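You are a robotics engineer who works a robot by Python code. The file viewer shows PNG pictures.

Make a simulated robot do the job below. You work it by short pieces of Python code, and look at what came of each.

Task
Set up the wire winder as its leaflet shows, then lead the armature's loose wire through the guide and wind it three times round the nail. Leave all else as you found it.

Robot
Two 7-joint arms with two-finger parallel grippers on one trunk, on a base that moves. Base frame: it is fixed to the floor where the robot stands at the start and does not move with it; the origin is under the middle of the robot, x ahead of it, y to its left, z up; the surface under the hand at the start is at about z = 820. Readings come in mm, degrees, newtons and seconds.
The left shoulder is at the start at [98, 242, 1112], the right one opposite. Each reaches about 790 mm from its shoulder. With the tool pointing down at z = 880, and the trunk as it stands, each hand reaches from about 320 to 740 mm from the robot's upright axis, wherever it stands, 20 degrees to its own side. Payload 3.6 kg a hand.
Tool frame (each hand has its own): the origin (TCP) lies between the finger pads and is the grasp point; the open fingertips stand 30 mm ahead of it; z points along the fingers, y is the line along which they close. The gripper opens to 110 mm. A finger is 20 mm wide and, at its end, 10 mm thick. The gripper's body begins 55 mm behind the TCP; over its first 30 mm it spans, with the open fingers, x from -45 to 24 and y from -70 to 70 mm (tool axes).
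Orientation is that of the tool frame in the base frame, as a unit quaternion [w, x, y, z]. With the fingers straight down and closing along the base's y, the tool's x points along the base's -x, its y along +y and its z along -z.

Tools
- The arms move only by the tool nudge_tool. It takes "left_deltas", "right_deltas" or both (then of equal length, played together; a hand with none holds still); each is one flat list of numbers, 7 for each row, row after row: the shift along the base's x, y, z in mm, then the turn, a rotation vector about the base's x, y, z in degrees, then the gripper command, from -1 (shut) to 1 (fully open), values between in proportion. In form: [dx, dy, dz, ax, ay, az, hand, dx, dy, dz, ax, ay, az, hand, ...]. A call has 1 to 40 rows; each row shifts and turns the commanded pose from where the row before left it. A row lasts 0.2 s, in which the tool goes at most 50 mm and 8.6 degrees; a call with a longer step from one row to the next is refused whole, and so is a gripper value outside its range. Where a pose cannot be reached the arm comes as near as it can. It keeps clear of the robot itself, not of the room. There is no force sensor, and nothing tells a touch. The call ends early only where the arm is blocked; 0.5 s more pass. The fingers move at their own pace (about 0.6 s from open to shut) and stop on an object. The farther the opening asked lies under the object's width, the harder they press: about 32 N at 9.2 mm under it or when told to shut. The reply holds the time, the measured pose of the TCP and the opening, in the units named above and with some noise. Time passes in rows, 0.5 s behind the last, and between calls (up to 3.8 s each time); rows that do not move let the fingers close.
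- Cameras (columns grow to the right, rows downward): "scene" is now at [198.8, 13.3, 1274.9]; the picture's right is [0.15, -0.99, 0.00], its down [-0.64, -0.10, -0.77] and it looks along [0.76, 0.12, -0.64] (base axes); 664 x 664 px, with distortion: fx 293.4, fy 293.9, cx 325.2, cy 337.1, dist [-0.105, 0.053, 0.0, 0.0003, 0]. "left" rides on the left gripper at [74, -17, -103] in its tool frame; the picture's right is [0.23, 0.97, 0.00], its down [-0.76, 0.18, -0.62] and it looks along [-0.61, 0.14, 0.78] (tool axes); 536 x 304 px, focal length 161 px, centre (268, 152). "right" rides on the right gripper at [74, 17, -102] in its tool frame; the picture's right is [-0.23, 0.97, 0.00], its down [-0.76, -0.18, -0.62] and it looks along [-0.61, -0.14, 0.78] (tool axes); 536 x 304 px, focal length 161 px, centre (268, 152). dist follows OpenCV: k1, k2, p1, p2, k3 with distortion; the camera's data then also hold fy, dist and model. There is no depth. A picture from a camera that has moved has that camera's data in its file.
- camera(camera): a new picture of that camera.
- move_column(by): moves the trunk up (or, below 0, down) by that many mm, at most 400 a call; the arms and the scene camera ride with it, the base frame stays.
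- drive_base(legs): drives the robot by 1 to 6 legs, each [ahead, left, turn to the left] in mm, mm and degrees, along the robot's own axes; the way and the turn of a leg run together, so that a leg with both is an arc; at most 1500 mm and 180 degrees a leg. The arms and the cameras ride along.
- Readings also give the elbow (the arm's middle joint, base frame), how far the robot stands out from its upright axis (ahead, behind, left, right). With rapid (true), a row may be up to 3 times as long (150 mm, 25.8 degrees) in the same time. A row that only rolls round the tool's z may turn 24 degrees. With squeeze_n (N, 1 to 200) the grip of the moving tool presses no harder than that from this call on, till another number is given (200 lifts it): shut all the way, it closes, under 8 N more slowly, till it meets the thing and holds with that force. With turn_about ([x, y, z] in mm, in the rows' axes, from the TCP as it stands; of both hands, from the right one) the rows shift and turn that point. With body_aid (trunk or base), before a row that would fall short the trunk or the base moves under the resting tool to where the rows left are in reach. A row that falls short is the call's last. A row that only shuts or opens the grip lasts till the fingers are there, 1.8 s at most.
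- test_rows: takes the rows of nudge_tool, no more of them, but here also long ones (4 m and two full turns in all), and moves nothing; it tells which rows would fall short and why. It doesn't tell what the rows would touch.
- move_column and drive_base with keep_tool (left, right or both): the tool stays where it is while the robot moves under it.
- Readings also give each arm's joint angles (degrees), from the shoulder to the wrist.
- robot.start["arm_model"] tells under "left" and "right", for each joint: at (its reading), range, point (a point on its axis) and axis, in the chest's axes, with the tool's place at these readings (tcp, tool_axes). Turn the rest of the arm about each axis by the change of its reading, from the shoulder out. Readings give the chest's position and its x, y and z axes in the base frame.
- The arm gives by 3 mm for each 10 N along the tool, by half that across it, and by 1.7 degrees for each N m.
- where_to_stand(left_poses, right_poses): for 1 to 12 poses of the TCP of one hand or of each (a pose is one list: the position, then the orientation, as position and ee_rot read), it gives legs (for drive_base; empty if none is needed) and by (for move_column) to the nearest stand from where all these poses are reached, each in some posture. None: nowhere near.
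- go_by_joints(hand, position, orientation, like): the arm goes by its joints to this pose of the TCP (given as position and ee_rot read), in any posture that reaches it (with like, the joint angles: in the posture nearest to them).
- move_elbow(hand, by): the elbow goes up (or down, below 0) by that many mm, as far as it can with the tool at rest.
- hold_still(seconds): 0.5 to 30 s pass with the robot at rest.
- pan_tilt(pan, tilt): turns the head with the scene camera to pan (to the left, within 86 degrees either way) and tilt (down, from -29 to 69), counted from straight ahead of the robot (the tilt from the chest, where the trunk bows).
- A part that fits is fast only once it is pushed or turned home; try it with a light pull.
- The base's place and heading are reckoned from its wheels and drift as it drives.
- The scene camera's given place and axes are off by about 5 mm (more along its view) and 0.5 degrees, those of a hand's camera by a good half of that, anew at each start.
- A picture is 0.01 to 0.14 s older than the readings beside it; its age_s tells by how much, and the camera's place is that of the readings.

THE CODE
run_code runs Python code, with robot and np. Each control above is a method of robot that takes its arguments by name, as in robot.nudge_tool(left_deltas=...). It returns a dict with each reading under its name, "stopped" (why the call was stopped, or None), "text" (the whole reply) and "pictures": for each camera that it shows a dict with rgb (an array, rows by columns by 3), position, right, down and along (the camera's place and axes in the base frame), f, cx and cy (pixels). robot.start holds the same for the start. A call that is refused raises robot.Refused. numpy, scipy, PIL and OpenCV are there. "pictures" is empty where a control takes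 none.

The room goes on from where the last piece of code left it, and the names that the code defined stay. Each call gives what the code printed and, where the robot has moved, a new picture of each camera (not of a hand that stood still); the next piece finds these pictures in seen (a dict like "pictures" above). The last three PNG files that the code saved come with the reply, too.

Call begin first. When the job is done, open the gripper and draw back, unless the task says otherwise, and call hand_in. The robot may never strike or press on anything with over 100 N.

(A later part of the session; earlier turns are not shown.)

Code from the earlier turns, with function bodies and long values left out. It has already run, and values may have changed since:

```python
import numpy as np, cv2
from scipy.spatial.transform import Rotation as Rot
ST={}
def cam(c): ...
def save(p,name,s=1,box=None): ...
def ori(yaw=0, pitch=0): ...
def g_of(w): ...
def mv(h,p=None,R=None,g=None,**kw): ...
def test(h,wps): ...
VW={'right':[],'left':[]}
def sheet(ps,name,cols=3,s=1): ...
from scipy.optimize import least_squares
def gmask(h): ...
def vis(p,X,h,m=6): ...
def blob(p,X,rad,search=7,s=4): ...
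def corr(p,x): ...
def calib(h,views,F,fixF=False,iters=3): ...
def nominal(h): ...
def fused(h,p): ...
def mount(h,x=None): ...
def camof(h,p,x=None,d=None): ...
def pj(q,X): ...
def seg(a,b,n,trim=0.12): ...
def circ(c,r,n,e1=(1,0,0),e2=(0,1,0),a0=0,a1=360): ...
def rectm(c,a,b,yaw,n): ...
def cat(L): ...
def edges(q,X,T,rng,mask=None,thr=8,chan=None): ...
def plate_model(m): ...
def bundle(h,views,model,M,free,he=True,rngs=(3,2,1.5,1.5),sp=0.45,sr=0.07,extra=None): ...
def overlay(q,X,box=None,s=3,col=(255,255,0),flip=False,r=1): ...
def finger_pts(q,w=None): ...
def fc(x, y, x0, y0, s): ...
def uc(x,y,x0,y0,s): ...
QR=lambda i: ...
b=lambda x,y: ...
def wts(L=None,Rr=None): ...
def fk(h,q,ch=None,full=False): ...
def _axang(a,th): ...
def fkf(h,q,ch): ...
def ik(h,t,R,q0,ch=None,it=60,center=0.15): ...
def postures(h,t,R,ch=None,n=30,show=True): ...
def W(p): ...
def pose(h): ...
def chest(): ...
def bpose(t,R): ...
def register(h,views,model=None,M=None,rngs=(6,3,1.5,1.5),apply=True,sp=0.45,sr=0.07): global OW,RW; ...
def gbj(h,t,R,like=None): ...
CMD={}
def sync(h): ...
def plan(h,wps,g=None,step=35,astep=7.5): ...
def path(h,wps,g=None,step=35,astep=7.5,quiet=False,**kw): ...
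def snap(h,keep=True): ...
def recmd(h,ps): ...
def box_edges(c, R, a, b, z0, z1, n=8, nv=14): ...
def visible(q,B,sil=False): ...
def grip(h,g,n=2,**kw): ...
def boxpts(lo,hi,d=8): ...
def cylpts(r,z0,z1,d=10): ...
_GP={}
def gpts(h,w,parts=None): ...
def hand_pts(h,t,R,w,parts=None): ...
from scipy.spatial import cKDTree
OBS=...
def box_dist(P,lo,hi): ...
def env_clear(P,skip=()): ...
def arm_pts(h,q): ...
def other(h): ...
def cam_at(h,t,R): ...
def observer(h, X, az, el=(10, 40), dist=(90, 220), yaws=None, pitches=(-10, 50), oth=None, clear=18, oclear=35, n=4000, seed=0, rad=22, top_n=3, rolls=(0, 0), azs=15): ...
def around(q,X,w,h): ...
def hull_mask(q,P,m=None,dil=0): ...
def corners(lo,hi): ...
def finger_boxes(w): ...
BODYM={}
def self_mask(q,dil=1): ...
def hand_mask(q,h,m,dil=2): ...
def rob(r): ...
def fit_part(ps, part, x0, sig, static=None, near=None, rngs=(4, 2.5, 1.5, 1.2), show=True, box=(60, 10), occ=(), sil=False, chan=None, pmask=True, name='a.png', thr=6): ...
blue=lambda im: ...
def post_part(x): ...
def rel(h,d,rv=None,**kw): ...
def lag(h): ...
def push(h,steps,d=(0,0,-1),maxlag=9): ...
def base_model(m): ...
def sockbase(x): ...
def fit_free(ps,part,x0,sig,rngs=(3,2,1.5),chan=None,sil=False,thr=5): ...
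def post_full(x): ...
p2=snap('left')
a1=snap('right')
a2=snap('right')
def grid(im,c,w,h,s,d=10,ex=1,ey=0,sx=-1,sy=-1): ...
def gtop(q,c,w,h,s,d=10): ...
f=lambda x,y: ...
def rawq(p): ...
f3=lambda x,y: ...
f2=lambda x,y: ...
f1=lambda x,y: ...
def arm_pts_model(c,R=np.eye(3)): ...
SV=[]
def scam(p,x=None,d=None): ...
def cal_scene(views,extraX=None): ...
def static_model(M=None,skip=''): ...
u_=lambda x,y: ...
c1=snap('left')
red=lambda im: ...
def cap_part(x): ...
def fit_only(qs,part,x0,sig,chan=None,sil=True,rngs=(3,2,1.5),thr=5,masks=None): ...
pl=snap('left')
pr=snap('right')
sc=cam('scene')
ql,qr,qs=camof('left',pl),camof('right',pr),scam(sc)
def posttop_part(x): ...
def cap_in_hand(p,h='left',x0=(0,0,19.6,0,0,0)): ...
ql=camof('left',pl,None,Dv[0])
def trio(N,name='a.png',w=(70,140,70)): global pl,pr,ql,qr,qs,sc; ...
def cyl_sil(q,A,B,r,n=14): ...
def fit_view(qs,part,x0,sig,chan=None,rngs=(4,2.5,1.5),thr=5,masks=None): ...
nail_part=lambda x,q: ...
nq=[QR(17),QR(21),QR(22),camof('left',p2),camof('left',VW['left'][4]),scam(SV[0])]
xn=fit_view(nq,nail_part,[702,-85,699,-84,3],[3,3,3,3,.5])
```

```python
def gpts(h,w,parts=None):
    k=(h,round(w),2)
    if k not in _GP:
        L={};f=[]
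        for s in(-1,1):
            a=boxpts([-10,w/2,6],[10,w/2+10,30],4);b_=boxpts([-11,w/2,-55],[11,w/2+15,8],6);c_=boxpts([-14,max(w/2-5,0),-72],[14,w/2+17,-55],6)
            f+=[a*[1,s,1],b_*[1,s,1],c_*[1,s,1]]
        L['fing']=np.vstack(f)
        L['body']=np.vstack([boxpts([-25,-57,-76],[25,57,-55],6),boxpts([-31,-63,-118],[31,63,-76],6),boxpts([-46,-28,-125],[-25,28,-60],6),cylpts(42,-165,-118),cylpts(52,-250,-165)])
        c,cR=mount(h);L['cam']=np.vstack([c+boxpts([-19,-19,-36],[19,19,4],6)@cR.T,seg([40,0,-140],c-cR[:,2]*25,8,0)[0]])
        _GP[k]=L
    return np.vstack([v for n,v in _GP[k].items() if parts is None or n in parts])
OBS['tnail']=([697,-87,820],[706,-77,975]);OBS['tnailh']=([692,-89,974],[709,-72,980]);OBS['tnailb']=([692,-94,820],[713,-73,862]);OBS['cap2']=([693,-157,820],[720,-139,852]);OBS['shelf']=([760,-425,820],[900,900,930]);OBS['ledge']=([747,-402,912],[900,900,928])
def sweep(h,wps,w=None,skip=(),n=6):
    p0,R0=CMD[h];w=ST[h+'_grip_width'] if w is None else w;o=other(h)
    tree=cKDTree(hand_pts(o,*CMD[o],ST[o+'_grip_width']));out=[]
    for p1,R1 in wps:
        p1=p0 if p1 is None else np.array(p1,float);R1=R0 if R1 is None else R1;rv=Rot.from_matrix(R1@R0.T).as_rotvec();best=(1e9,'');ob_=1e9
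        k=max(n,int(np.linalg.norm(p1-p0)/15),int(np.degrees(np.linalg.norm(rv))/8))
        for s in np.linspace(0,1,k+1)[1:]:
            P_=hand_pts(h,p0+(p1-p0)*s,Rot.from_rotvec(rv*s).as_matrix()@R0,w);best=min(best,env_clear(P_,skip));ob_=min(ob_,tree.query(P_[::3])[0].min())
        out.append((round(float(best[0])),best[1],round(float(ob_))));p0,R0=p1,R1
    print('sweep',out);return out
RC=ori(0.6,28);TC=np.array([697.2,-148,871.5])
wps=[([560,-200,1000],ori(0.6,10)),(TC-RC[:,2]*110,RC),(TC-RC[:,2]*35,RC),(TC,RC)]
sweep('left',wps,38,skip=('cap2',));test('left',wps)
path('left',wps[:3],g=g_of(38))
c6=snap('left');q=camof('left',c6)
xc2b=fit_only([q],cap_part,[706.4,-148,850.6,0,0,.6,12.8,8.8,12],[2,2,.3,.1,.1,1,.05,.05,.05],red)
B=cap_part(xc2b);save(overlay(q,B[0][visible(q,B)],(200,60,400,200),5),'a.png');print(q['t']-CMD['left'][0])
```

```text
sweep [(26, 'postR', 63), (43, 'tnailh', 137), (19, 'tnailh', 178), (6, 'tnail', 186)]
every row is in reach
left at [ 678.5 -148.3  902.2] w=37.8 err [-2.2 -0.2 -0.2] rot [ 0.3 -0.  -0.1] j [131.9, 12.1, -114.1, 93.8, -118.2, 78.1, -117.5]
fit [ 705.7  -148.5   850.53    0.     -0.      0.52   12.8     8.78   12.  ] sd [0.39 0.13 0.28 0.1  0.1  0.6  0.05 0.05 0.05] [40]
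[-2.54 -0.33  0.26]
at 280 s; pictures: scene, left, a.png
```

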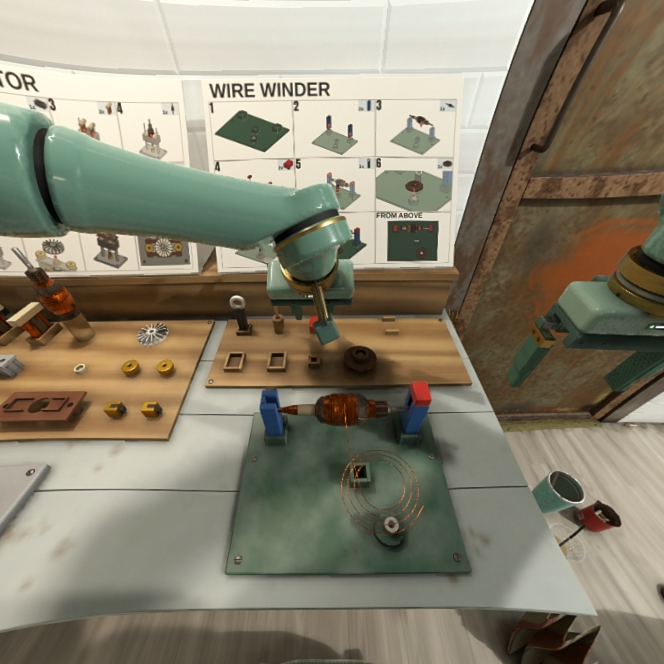

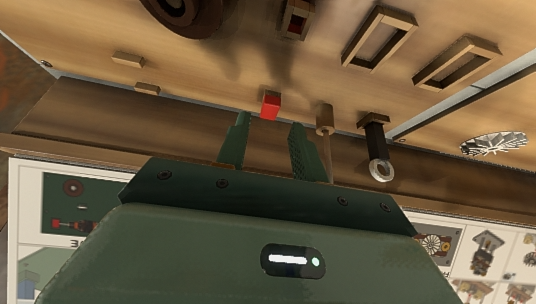

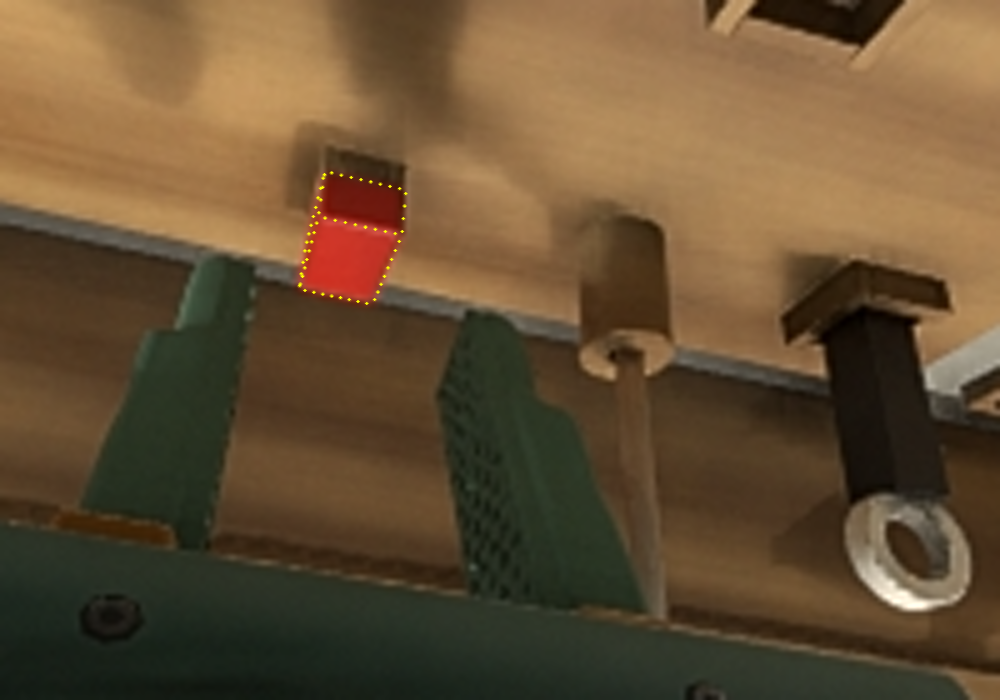

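```python
mv('left',[698,-148.2,871.2],step=8)
grip('left',g_of(25),1);grip('left',-1,3)
c7=snap('left')
rel('left',[0,0,13],step=4)
del OBS['cap2']
rel('left',-RC[:,2]*70,step=15)
c8=snap('left')
def cap_in_hand(p,h='left',pit=0,x0=None):
    q=camof(h,p);t,R=q['t'],q['R'];Rl=ori(0,pit).T
    def part(x):
        return box_edges(t+R@Rl@x[:3],R@Rl@Rot.from_rotvec(x[3:6],degrees=True).as_matrix(),12.7,8.7,-12,0,8,4)
    m=BODYM[h].copy()
    x=fit_only([q],part,list(x0),[2,.3,.7,.3,.7,.3],red,masks=[m]);B=part(x)
    return x,overlay(q,B[0][visible(q,B)],around(q,t+R@Rl@x[:3],60,60),9)
xa,im1=cap_in_hand(c7,pit=28,x0=[10,0,-20.8,0,0,0]);xb,im2=cap_in_hand(c8,pit=28,x0=[10,0,-20.8,0,0,0])
sheet([im1,im2],'a.png',2)
ob=observer('right',[500.5,-102,912],90,oth=[([491,-102,z],RC) for z in(938,965)],n=25000,dist=(150,330),el=(5,35),oclear=22,pitches=(-10,50),top_n=4,yaws=(-30,15),azs=25)
```

```text
left at [ 696.1 -147.4  870.2] w=37.8 err [-1.9  0.8 -1. ] rot [ 0.3 -0.  -0.1] j [127.6, 10.8, -115.7, 89.7, -120.0, 75.0, -117.4]
left width 24.6
left width 16.8
left at [ 698.8 -147.3  883.8] w=16.8 err [ 0.8  0.9 -0.4] rot [-0.3 -0.  -0.1] j [128.8, 11.3, -114.9, 89.6, -118.7, 75.5, -118.7]
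left at [ 665.4 -147.6  948.1] w=16.8 err [0.2 0.9 2.1] rot [-0.2  0.1  0. ] j [137.2, 13.7, -111.7, 96.1, -114.2, 81.5, -120.0]
fit [ 10.33   0.24 -21.35  -0.01  -0.11   0.31] sd [0.64 0.15 0.45 0.29 0.59 0.28] [40]
fit [ 10.89   0.16 -22.04   0.1    0.02   0.19] sd [0.67 0.15 0.46 0.29 0.61 0.28] [40]
1.86 [ 522. -290.  959.] [ 5. 16.  0.] [506.  45.] env 20 arm oth 56 [ 133.   37.  -95.  127. -116.  102. -127.]
1.76 [ 550. -288.  956.] [15. 11.  0.] [504.  59.] env 19 arm oth 64 [ 133.   36.  -98.  118. -109.   98. -145.]
1.75 [ 533. -285.  971.] [11. 27.  0.] [491.  37.] env 31 arm oth 56 [ 135.   39.  -96.  132. -122.   96. -127.]
1.74 [ 532. -287.  963.] [13. 31.  0.] [494.  47.] env 24 arm oth 58 [ 135.   41.  -98.  136. -127.   93. -124.]
at 286 s; pictures: scene, left, a.png
```

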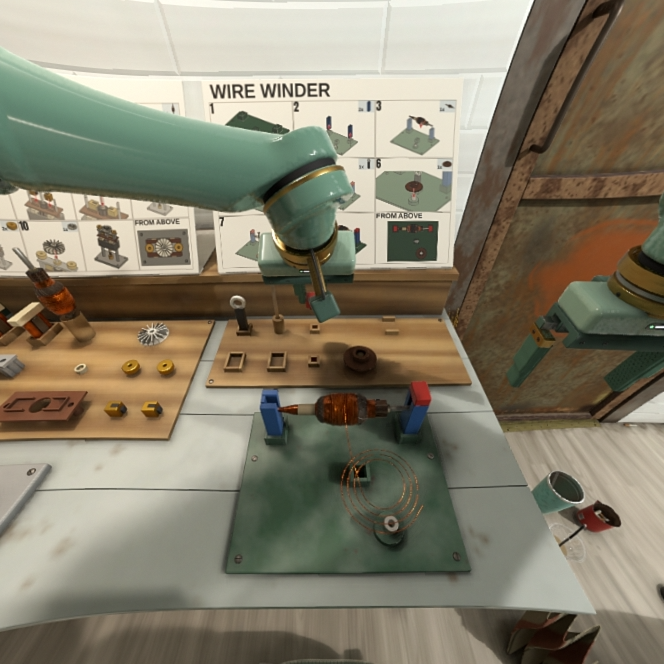

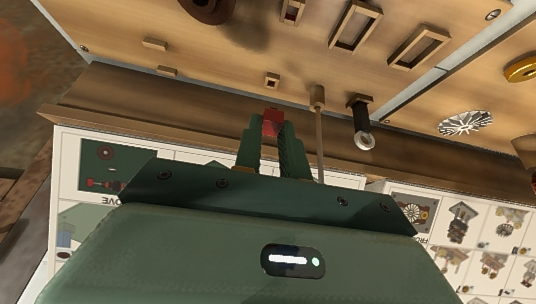

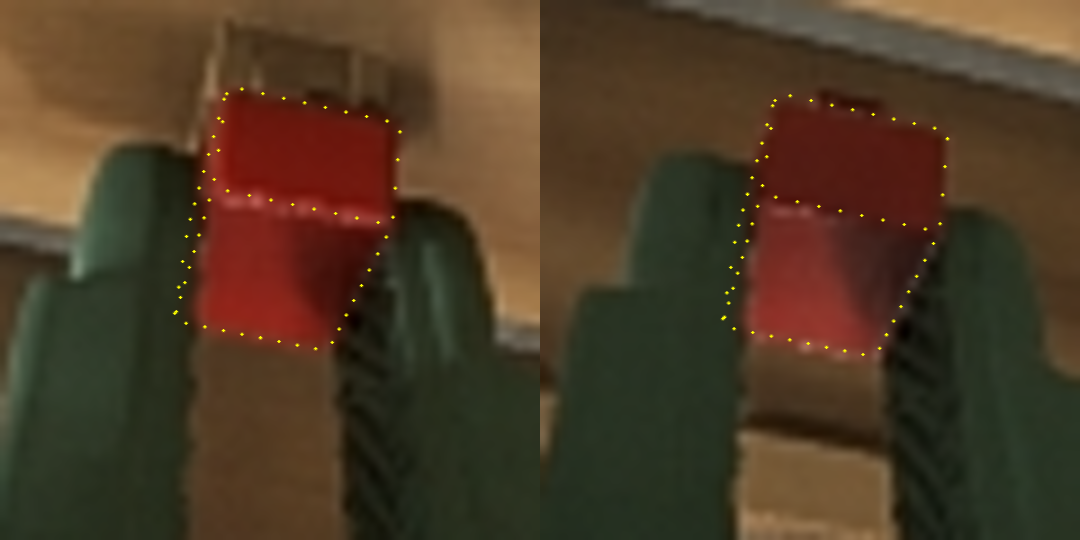

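```python
wps=[([620,-140,1010],None),([490.1,-102,1000],None),([490.1,-102,955],None)]
sweep('left',wps);test('left',wps);path('left',wps,step=25)
t,R=np.array([535,-288,972.]),ori(8,18)
wps=[([530,-400,985],None),(t,R)];sweep('right',wps);test('right',wps);path('right',wps)
trio([500.5,-102,915])
```

```text
sweep [(44, 'tnailh', 181), (58, 'postL', 191), (13, 'postL', 219)]
every row is in reach
left at [488.9 -99.1 955.3] w=16.8 err [-1.2  2.9  0.3] rot [ 0.1 -0.2  0. ] j [148.2, 24.1, -105.6, 136.0, -115.9, 89.7, -95.3]
sweep [(59, 'postR', 166), (25, 'postR', 57)]
every row is in reach
right at [ 533.6 -287.2  971.6] w=109.9 err [-1.4  0.8 -0.4] rot [ 0.1 -0.1 -0.3] j [120.8, 37.0, -79.7, 125.2, -128.4, 117.6, -139.5]
at 291 s; pictures: scene, right, left, a.png
```

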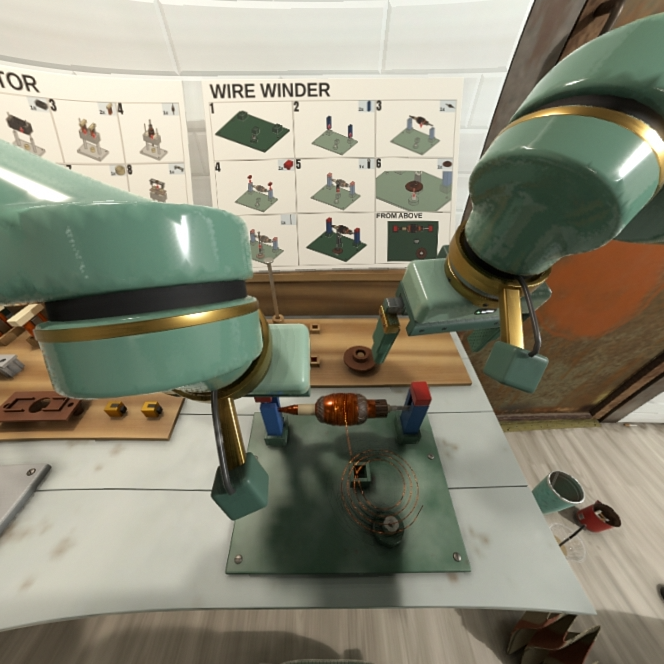

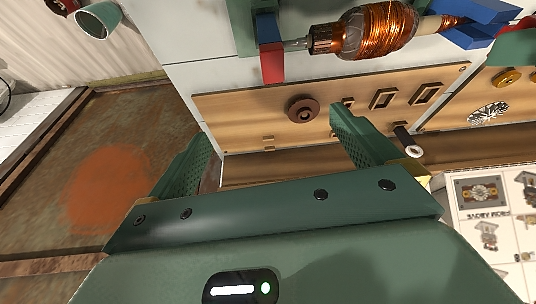

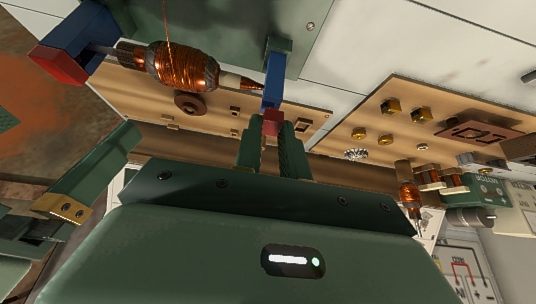

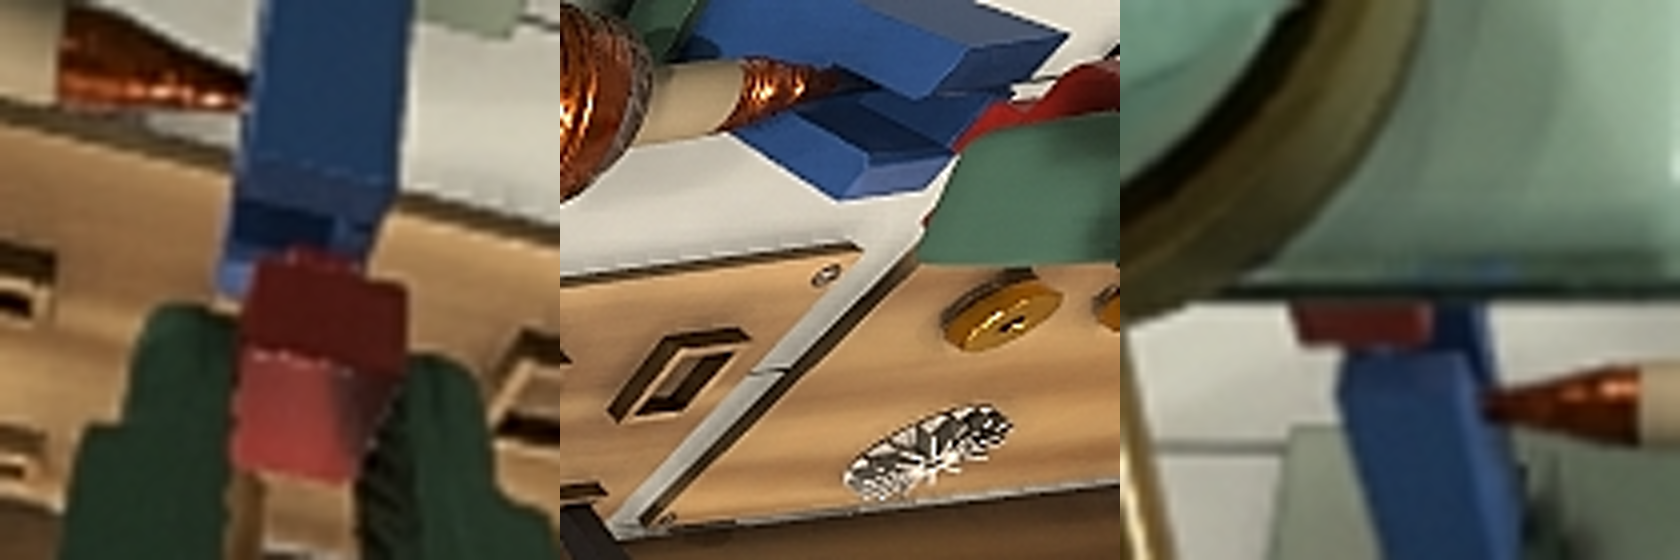

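```python
def cap_vs_post(P0,cap0):
    armocc=[corners([480,-225,867],[522,-150,909]),corners([493,-150,880],[508,-111,896]),corners([488,-286,846],[515,-266,921])]
    xp,Dv=fit_part([('left',pl),('right',pr)],posttop_part,P0,[2,2,.5,1,1,.7],near=[P0[0],P0[1],900],sil=True,chan=blue,static=static_model(skip='LR'),box=(80,0),name='b.png',occ=armocc)
    ql=camof('left',pl,None,Dv[0]);qr=camof('right',pr,None,Dv[1])
    mr=self_mask(qr)
    for B in finger_boxes(17): mr=hull_mask(qr,ql['t']+B@ql['R'].T,mr,3)
    c0=ql['t']+ql['R']@RC.T@np.array(cap0)
    xc=fit_only([ql,qr],cap_part,[*c0,0,0,.6,12.7,8.7,12],[1,.5,1,.3,.5,.4,.05,.05,.05],red,masks=[BODYM['left'],mr])
    B=cap_part(xc);sheet([cv2.resize(overlay(q,B[0][visible(q,B)],around(q,xc[:3],k,k),600/k),(600,600)) for q,k in((ql,70),(qr,120))],'a.png',2)
    print('cap-post',xc[:3]-xp[:3],'pred',c0-xp[:3]);return xc,xp
xc,xp=cap_vs_post([500.4,-102,908.6,0,0,.4],[10.5,0,-21.6])
```

```text
fit [ 501.45 -101.31  908.21    0.22    0.03    1.43] sd [0.48 0.26 0.38 0.28 0.46 0.36] n [(51, 38), (23, 24)]
Dv [[-0.07  0.03  0.23  0.   -0.01 -0.05]
 [ 0.03 -0.44  0.44  0.02  0.01 -0.01]]
fit [500.56 -98.56 933.81   0.08   0.11   0.88  12.7    8.64  11.99] sd [0.32 0.14 0.29 0.29 0.46 0.36 0.05 0.05 0.05] [37, 3]
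cap-post [-0.88  2.74 25.6 ] pred [-1.51  2.34 25.96]
at 291 s; pictures: b.png, a.png
```

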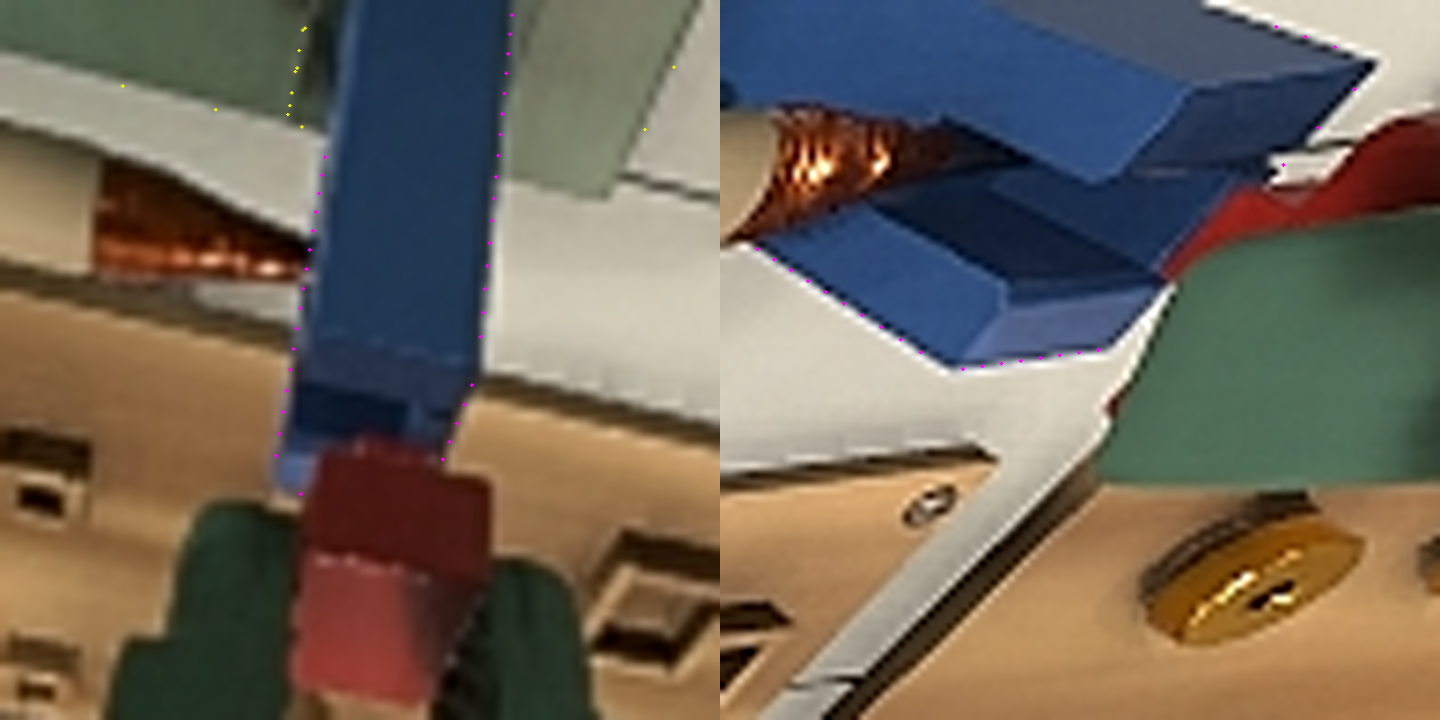

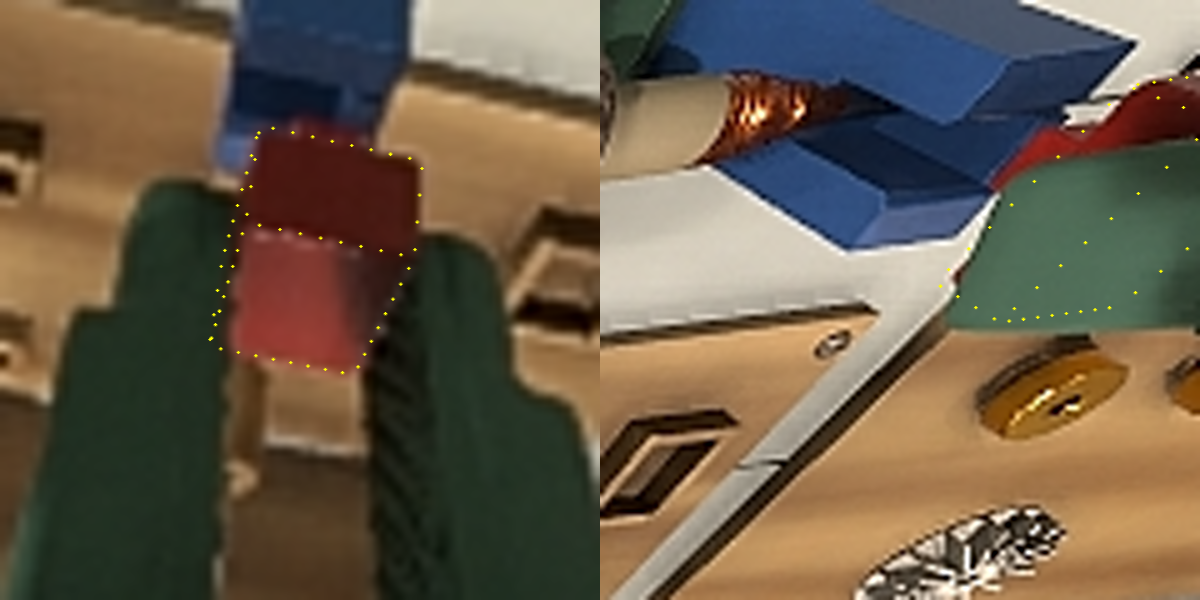

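```python
rel('left',[1.1,-2.6,-3],step=2)
pl=snap('left');pr=snap('right')
xc,xp=cap_vs_post([501,-101.6,908.4,0,0,.8],[10.8,0,-21.6])
```

```text
left at [ 492.3 -102.6  951.8] w=16.8 err [ 1.1  2.  -0.2] rot [ 0.1 -0.2  0. ] j [147.7, 23.1, -105.8, 135.3, -116.4, 89.5, -94.9]
fit [ 501.39 -101.42  908.22    0.54   -0.21    1.63] sd [0.53 0.28 0.41 0.31 0.47 0.4 ] n [(48, 36), (22, 17)]
Dv [[ 0.23  0.38  0.43  0.02 -0.03 -0.04]
 [ 0.09 -0.05  0.34  0.05  0.   -0.04]]
fit [ 502.32 -102.82  930.07    0.02   -0.19    1.06   12.71    8.66   12.  ] sd [0.23 0.14 0.26 0.29 0.46 0.36 0.05 0.05 0.05] [38, 8]
cap-post [ 0.92 -1.4  21.85] pred [ 0.53 -1.69 22.47]
at 292 s; pictures: scene, left, b.png, a.png
```

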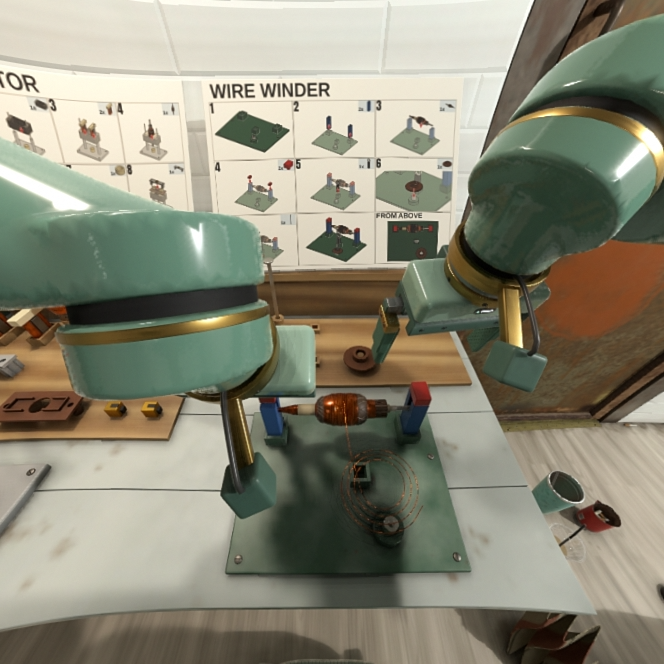

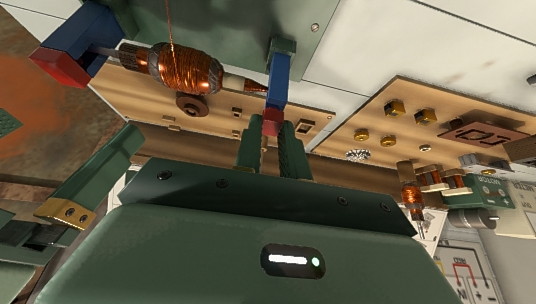

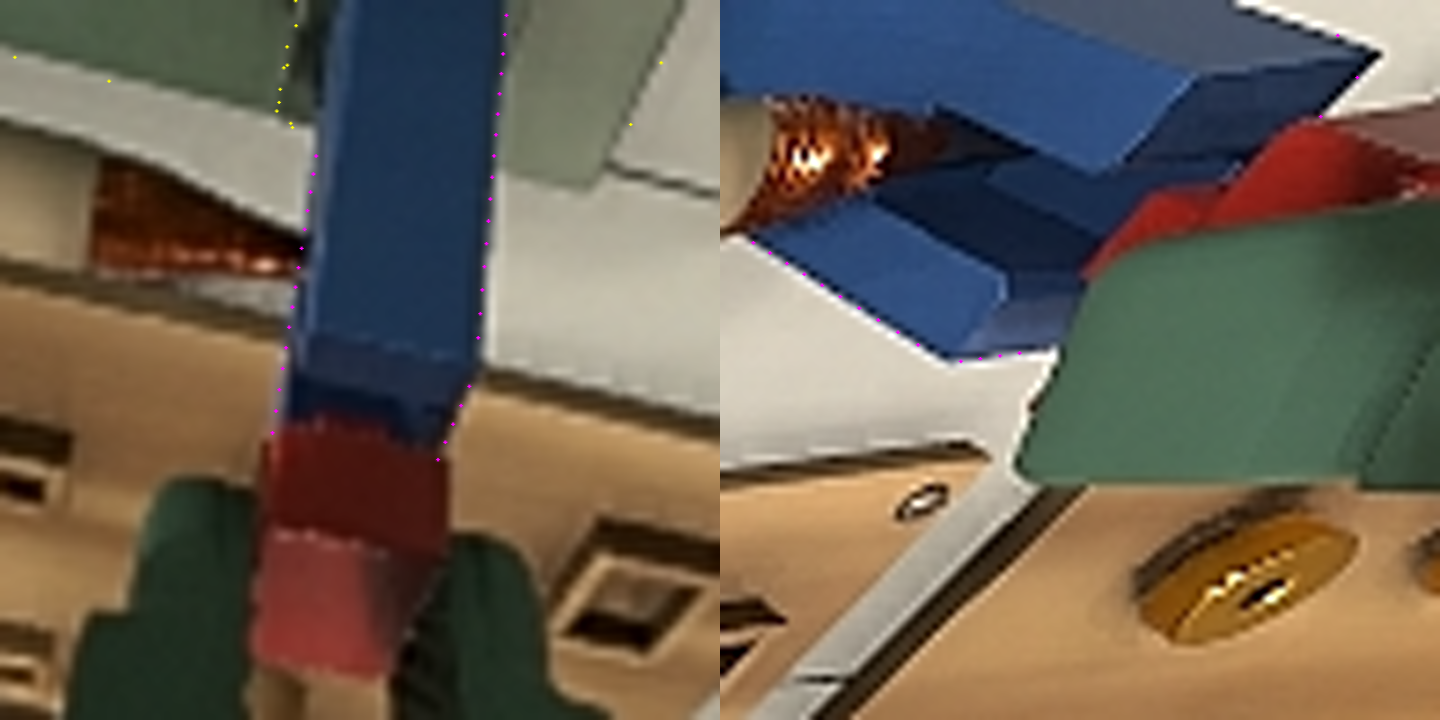

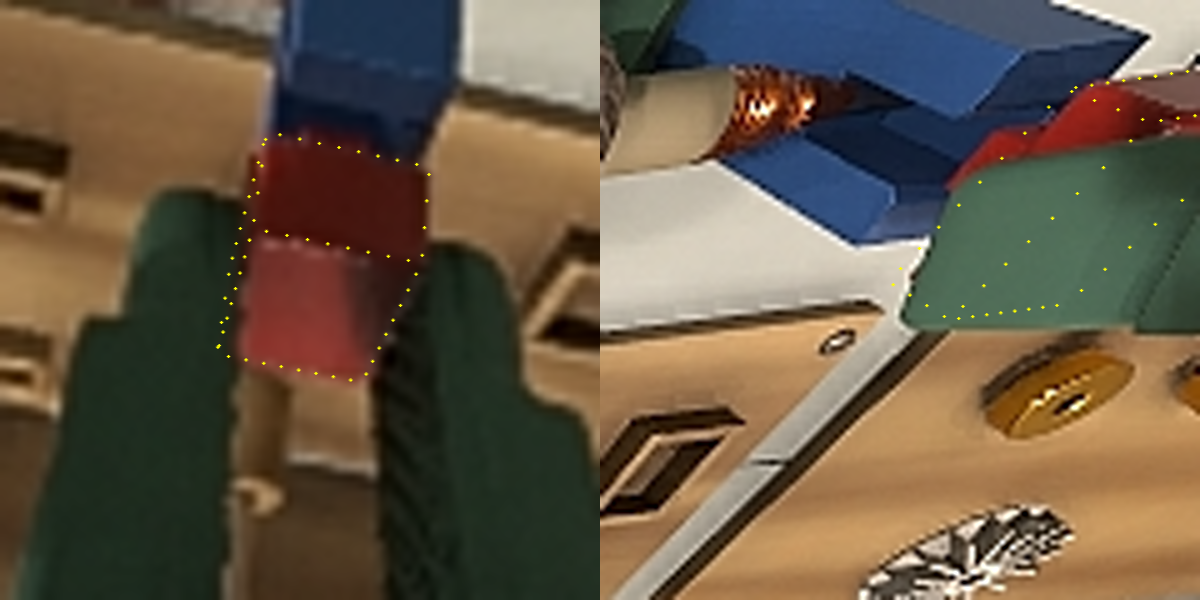

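```python
rel('left',[-0.7,0.9,0],[0,0,0.3])
push('left',[2.5,2.5],maxlag=3)
pl=snap('left');pr=snap('right')
xc,xp=cap_vs_post([501.3,-101.5,908.3,0,0,1.0],[10.8,0,-21.6])
```

```text
left at [ 489.8 -102.4  952.3] w=16.8 err [-0.7  1.3  0.3] rot [ 0.  -0.1  0.1] j [147.7, 23.1, -105.8, 135.6, -116.5, 89.7, -94.4]
cmd [ 490.5 -103.7  949.5] lag [-0.3  0.8  1. ] fkz [ 489.2 -103.4  952.2] w 16.8
cmd [ 490.5 -103.7  947. ] lag [-1.5  0.8  1.8] fkz [ 488.9 -102.9  950. ] w 16.8
fit [ 501.38 -101.64  908.16    0.47   -0.2     1.61] sd [0.53 0.29 0.42 0.32 0.47 0.41] n [(51, 34), (21, 15)]
Dv [[ 0.68  0.56  0.71  0.04 -0.06 -0.03]
 [ 0.09 -0.05  0.35  0.05  0.01 -0.05]]
fit [ 501.36 -102.03  925.98    0.07   -0.45    1.1    12.71    8.63   12.01] sd [0.22 0.14 0.25 0.29 0.46 0.36 0.05 0.05 0.05] [40, 9]
cap-post [-0.02 -0.39 17.83] pred [-0.78 -0.94 18.74]
at 294 s; pictures: scene, left, b.png, a.png
```

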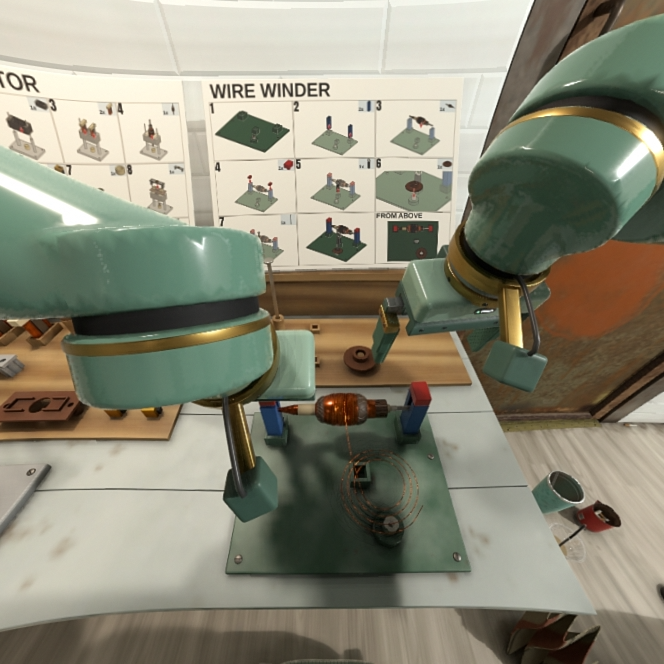

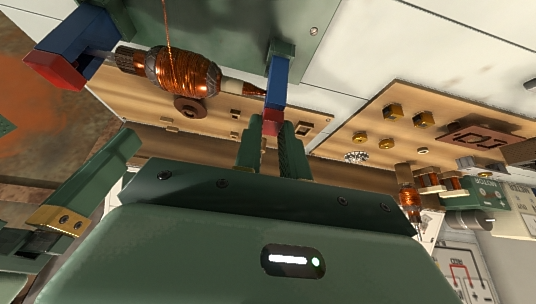

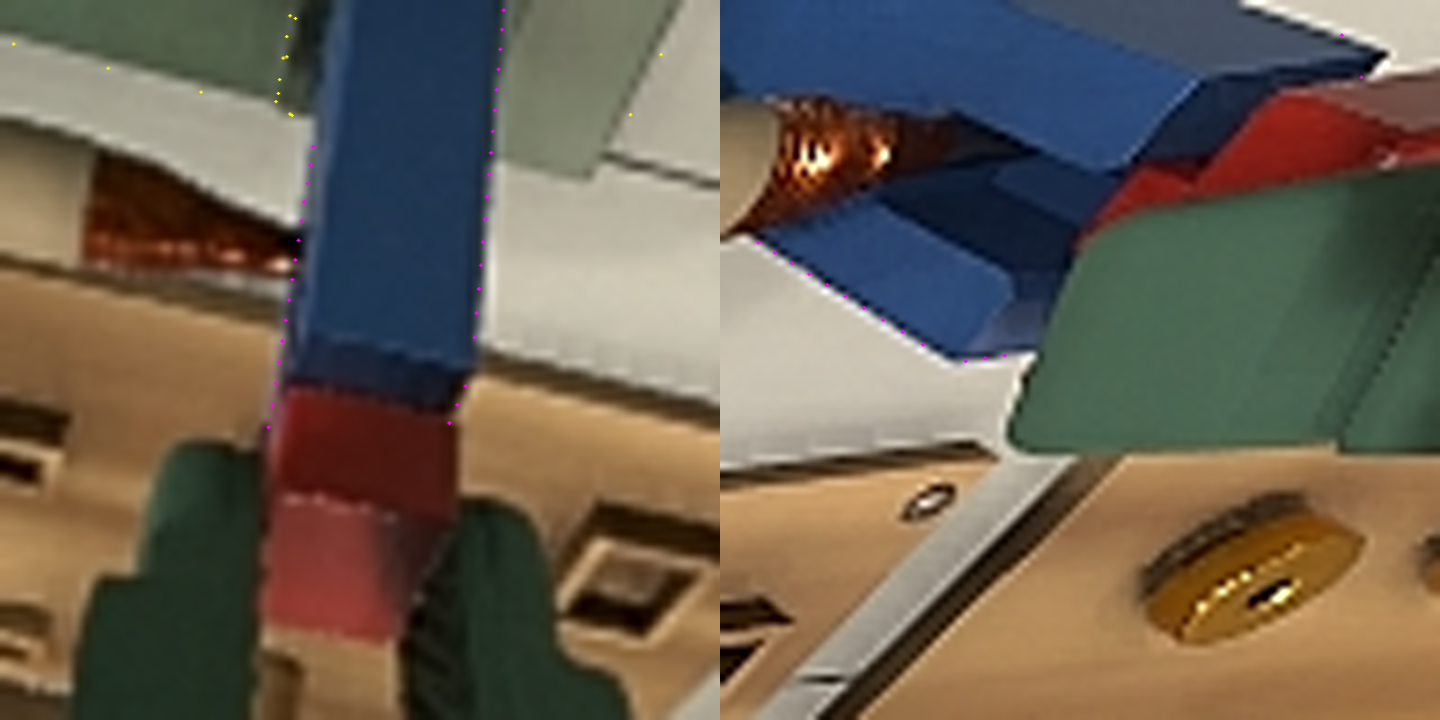

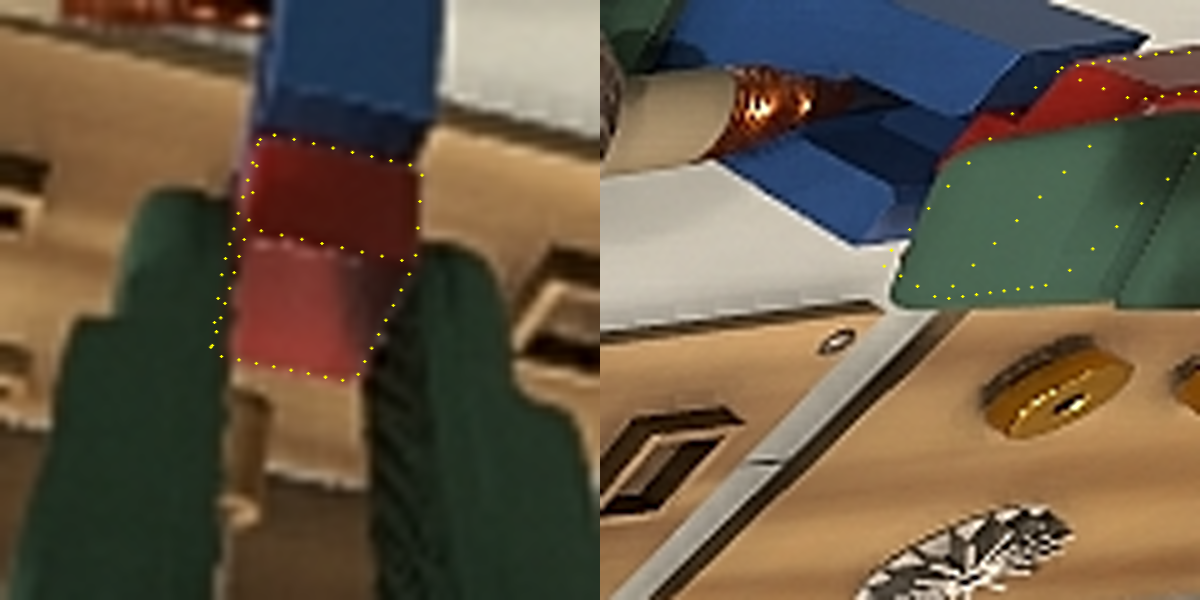

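```python
rel('left',[0,0.3,0])
push('left',[3,2,2,2,2,1.5],maxlag=7)
trio([501,-102,912],'b.png')
push('left',[6,2.5],d=(0,0,1))
trio([501,-102,912],'a.png')
```

```text
left at [ 489.2 -102.9  947.7] w=16.8 err [-1.3  0.5  0.7] rot [ 0.1 -0.1  0.1] j [147.2, 22.9, -106.2, 135.8, -117.1, 89.5, -93.7]
cmd [ 490.5 -103.4  944. ] lag [-1.   0.6  1. ] fkz [ 489.3 -102.9  946.5] w 16.8
cmd [ 490.5 -103.4  942. ] lag [-0.4  0.7  1.3] fkz [ 489.8 -102.6  944.5] w 16.8
cmd [ 490.5 -103.4  940. ] lag [-0.2  0.7  2.9] fkz [ 490.  -102.8  944.2] w 16.8
cmd [ 490.5 -103.4  938. ] lag [-0.6  0.7  4.8] fkz [ 489.3 -102.7  944. ] w 16.8
cmd [ 490.5 -103.4  936. ] lag [-0.5  0.6  5.7] fkz [ 489.9 -102.7  941.9] w 16.8
cmd [ 490.5 -103.4  934.5] lag [-0.7  0.8  7.3] fkz [ 489.9 -103.2  942.1] w 16.8
cmd [ 490.5 -103.4  940.5] lag [-0.7  1.3  1.5] fkz [ 489.8 -102.2  942.4] w 16.7
cmd [ 490.5 -103.4  943. ] lag [ 0.   0.9 -0.3] fkz [ 490.3 -101.9  943.2] w 16.7
at 300 s; pictures: scene, left, b.png, a.png
```

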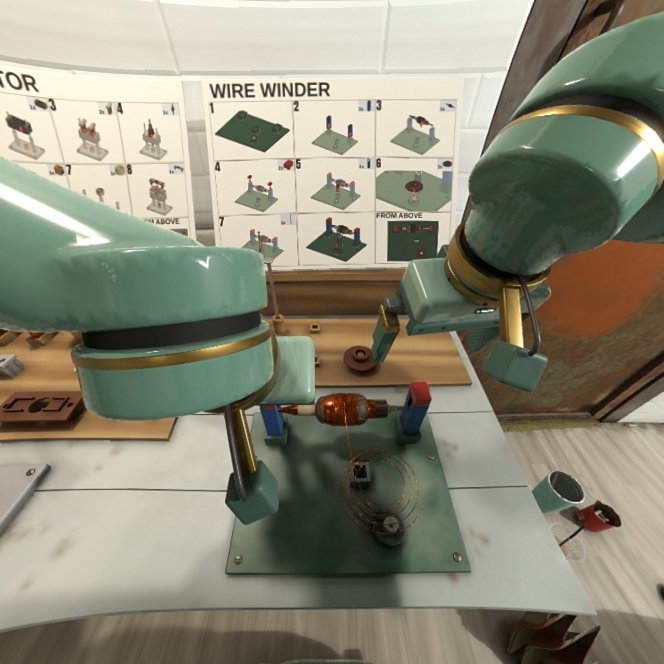

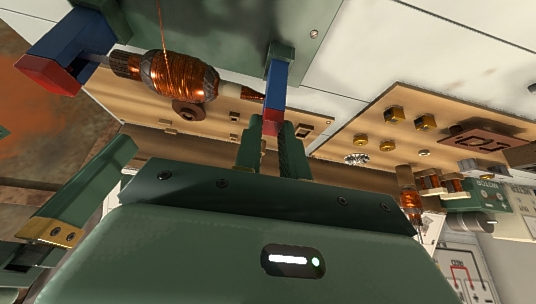

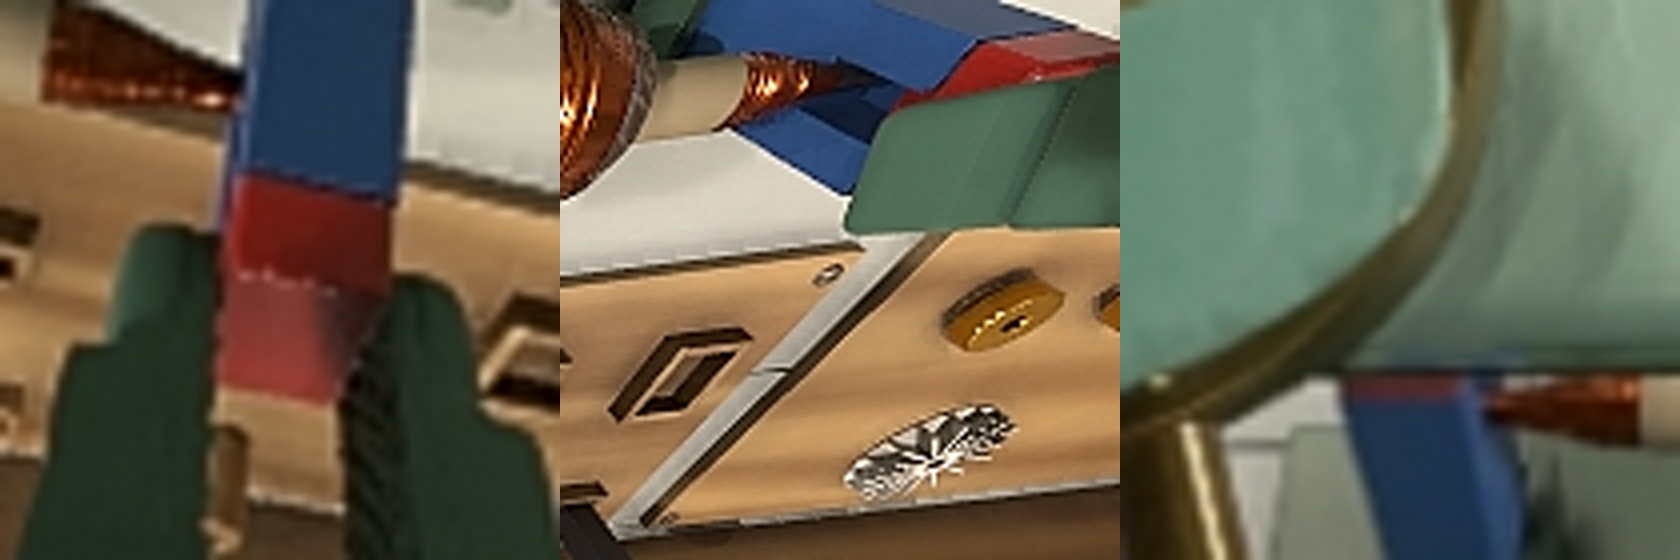

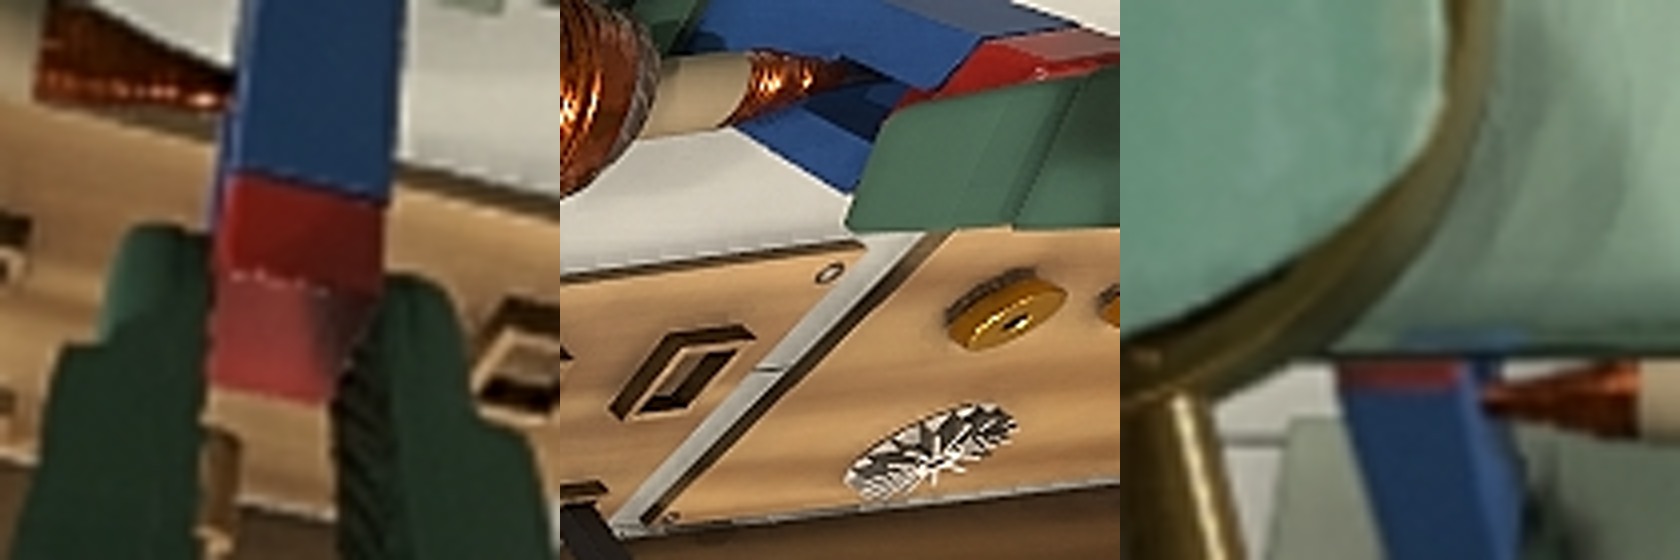

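```python
push('left',[2],d=(0,0,1))
trio([501,-102,905],'a.png')
push('left',[3,3,1.5],maxlag=6)
push('left',[3],d=(0,0,1))
grip('left',g_of(36),2)
rel('left',[-10,0,40],step=12)
OBS['postL']=([487,-112,820],[515,-92,922])
```

```text
cmd [ 490.5 -103.4  945. ] lag [-0.5  1.1  0.3] fkz [ 490.  -102.   945.1] w 16.7
cmd [ 490.5 -103.4  942. ] lag [-0.1  1.2  0.3] fkz [ 490.4 -101.8  942.5] w 16.7
cmd [ 490.5 -103.4  939. ] lag [-0.8  1.2  3.2] fkz [ 489.6 -101.8  942.3] w 16.7
cmd [ 490.5 -103.4  937.5] lag [-0.6  1.   4.6] fkz [ 489.8 -101.9  942.4] w 16.7
cmd [ 490.5 -103.4  940.5] lag [-0.6  0.9  1.8] fkz [ 489.7 -102.1  942.5] w 16.7
left width 35.7
left at [ 480.1 -102.8  980.9] w=35.7 err [-0.4  0.6  0.4] rot [-0.2 -0.2 -0. ] j [151.1, 24.8, -102.0, 135.2, -111.2, 91.8, -97.8]
at 305 s; pictures: scene, left, a.png
```

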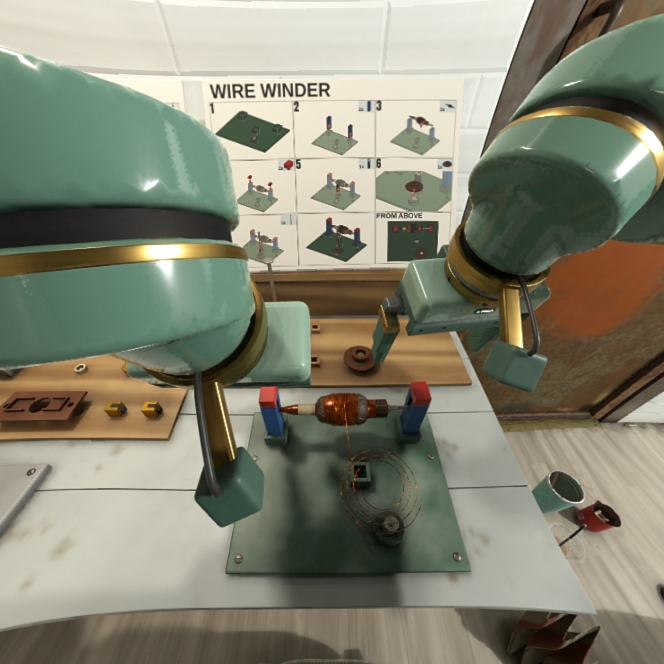

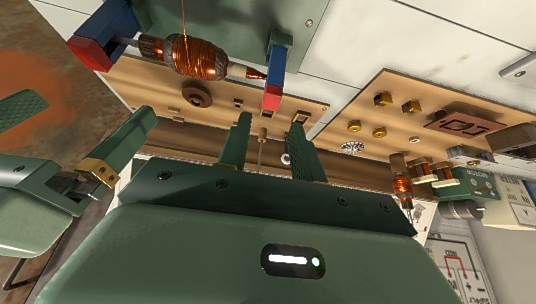

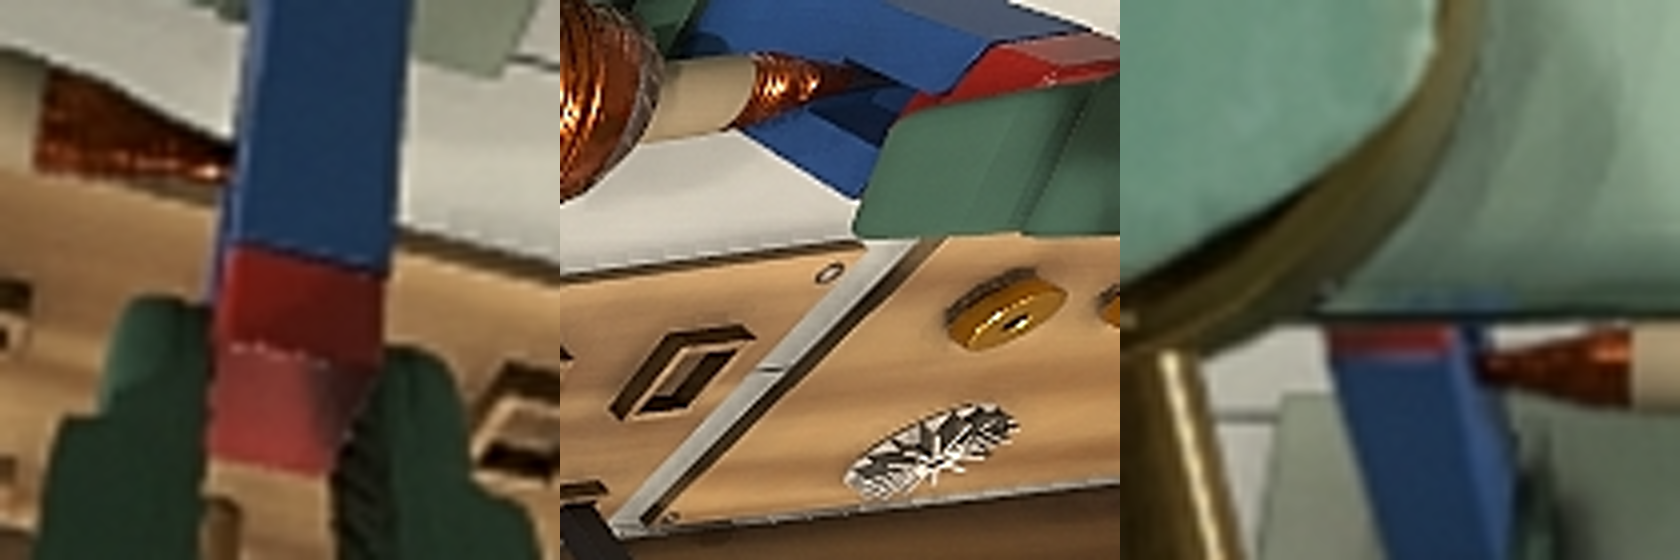

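```python
e1=snap('right');e2=snap('left')
path('left',[([500,-60,1010],ori(0,10)),([500,20,1000],ori(10,0))])
wps=[([540,-200,985],ori(0,30)),([540,-190,960],ori(0,45))];sweep('right',wps);test('right',wps);path('right',wps)
e3=snap('right')
qs_=[camof('right',e1),camof('left',e2),camof('right',e3)]
xl_=fit_only(qs_,cap_part,[501.3,-101.6,920.3,0,0,1,12.7,8.7,12],[2,2,2,1,1,1,.1,.1,.1],red)
xr_=fit_only(qs_,cap_part,[501.5,-276,920.3,0,0,1,12.7,8.7,12],[2,2,2,1,1,1,.1,.1,.1],red)
q=qs_[2]
sheet([overlay(q,None,around(q,x[:3]-[0,0,10],100,100),7,flip=True) for x in (xl_,xr_)],'a.png',2)
```

```text
left at [ 501.    22.2 1000.2] w=35.7 err [1.  2.2 0.2] rot [-0.3 -0.2  0.1] j [151.1, 48.2, -109.4, 121.6, -92.7, 106.1, -135.0]
sweep [(34, 'arm', 88), (33, 'postR', 81)]
every row is in reach
right at [ 540.  -188.9  958.3] w=109.9 err [ 0.   1.1 -1.7] rot [ 0.1 -0.  -0.1] j [132.2, 14.0, -96.4, 128.3, -151.0, 114.4, -103.3]
fit [ 499.93 -102.83  920.37    0.17   -0.26    2.46   12.71    8.69   12.08] sd [0.12 0.14 0.12 0.6  0.56 0.48 0.06 0.07 0.09] [36, 40, 21]
fit [ 501.37 -276.65  920.28    0.42   -0.43    1.62   12.71    8.69   12.07] sd [0.12 0.08 0.1  0.58 0.48 0.45 0.06 0.06 0.09] [40, 38, 36]
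at 309 s; pictures: scene, right, left, a.png
```

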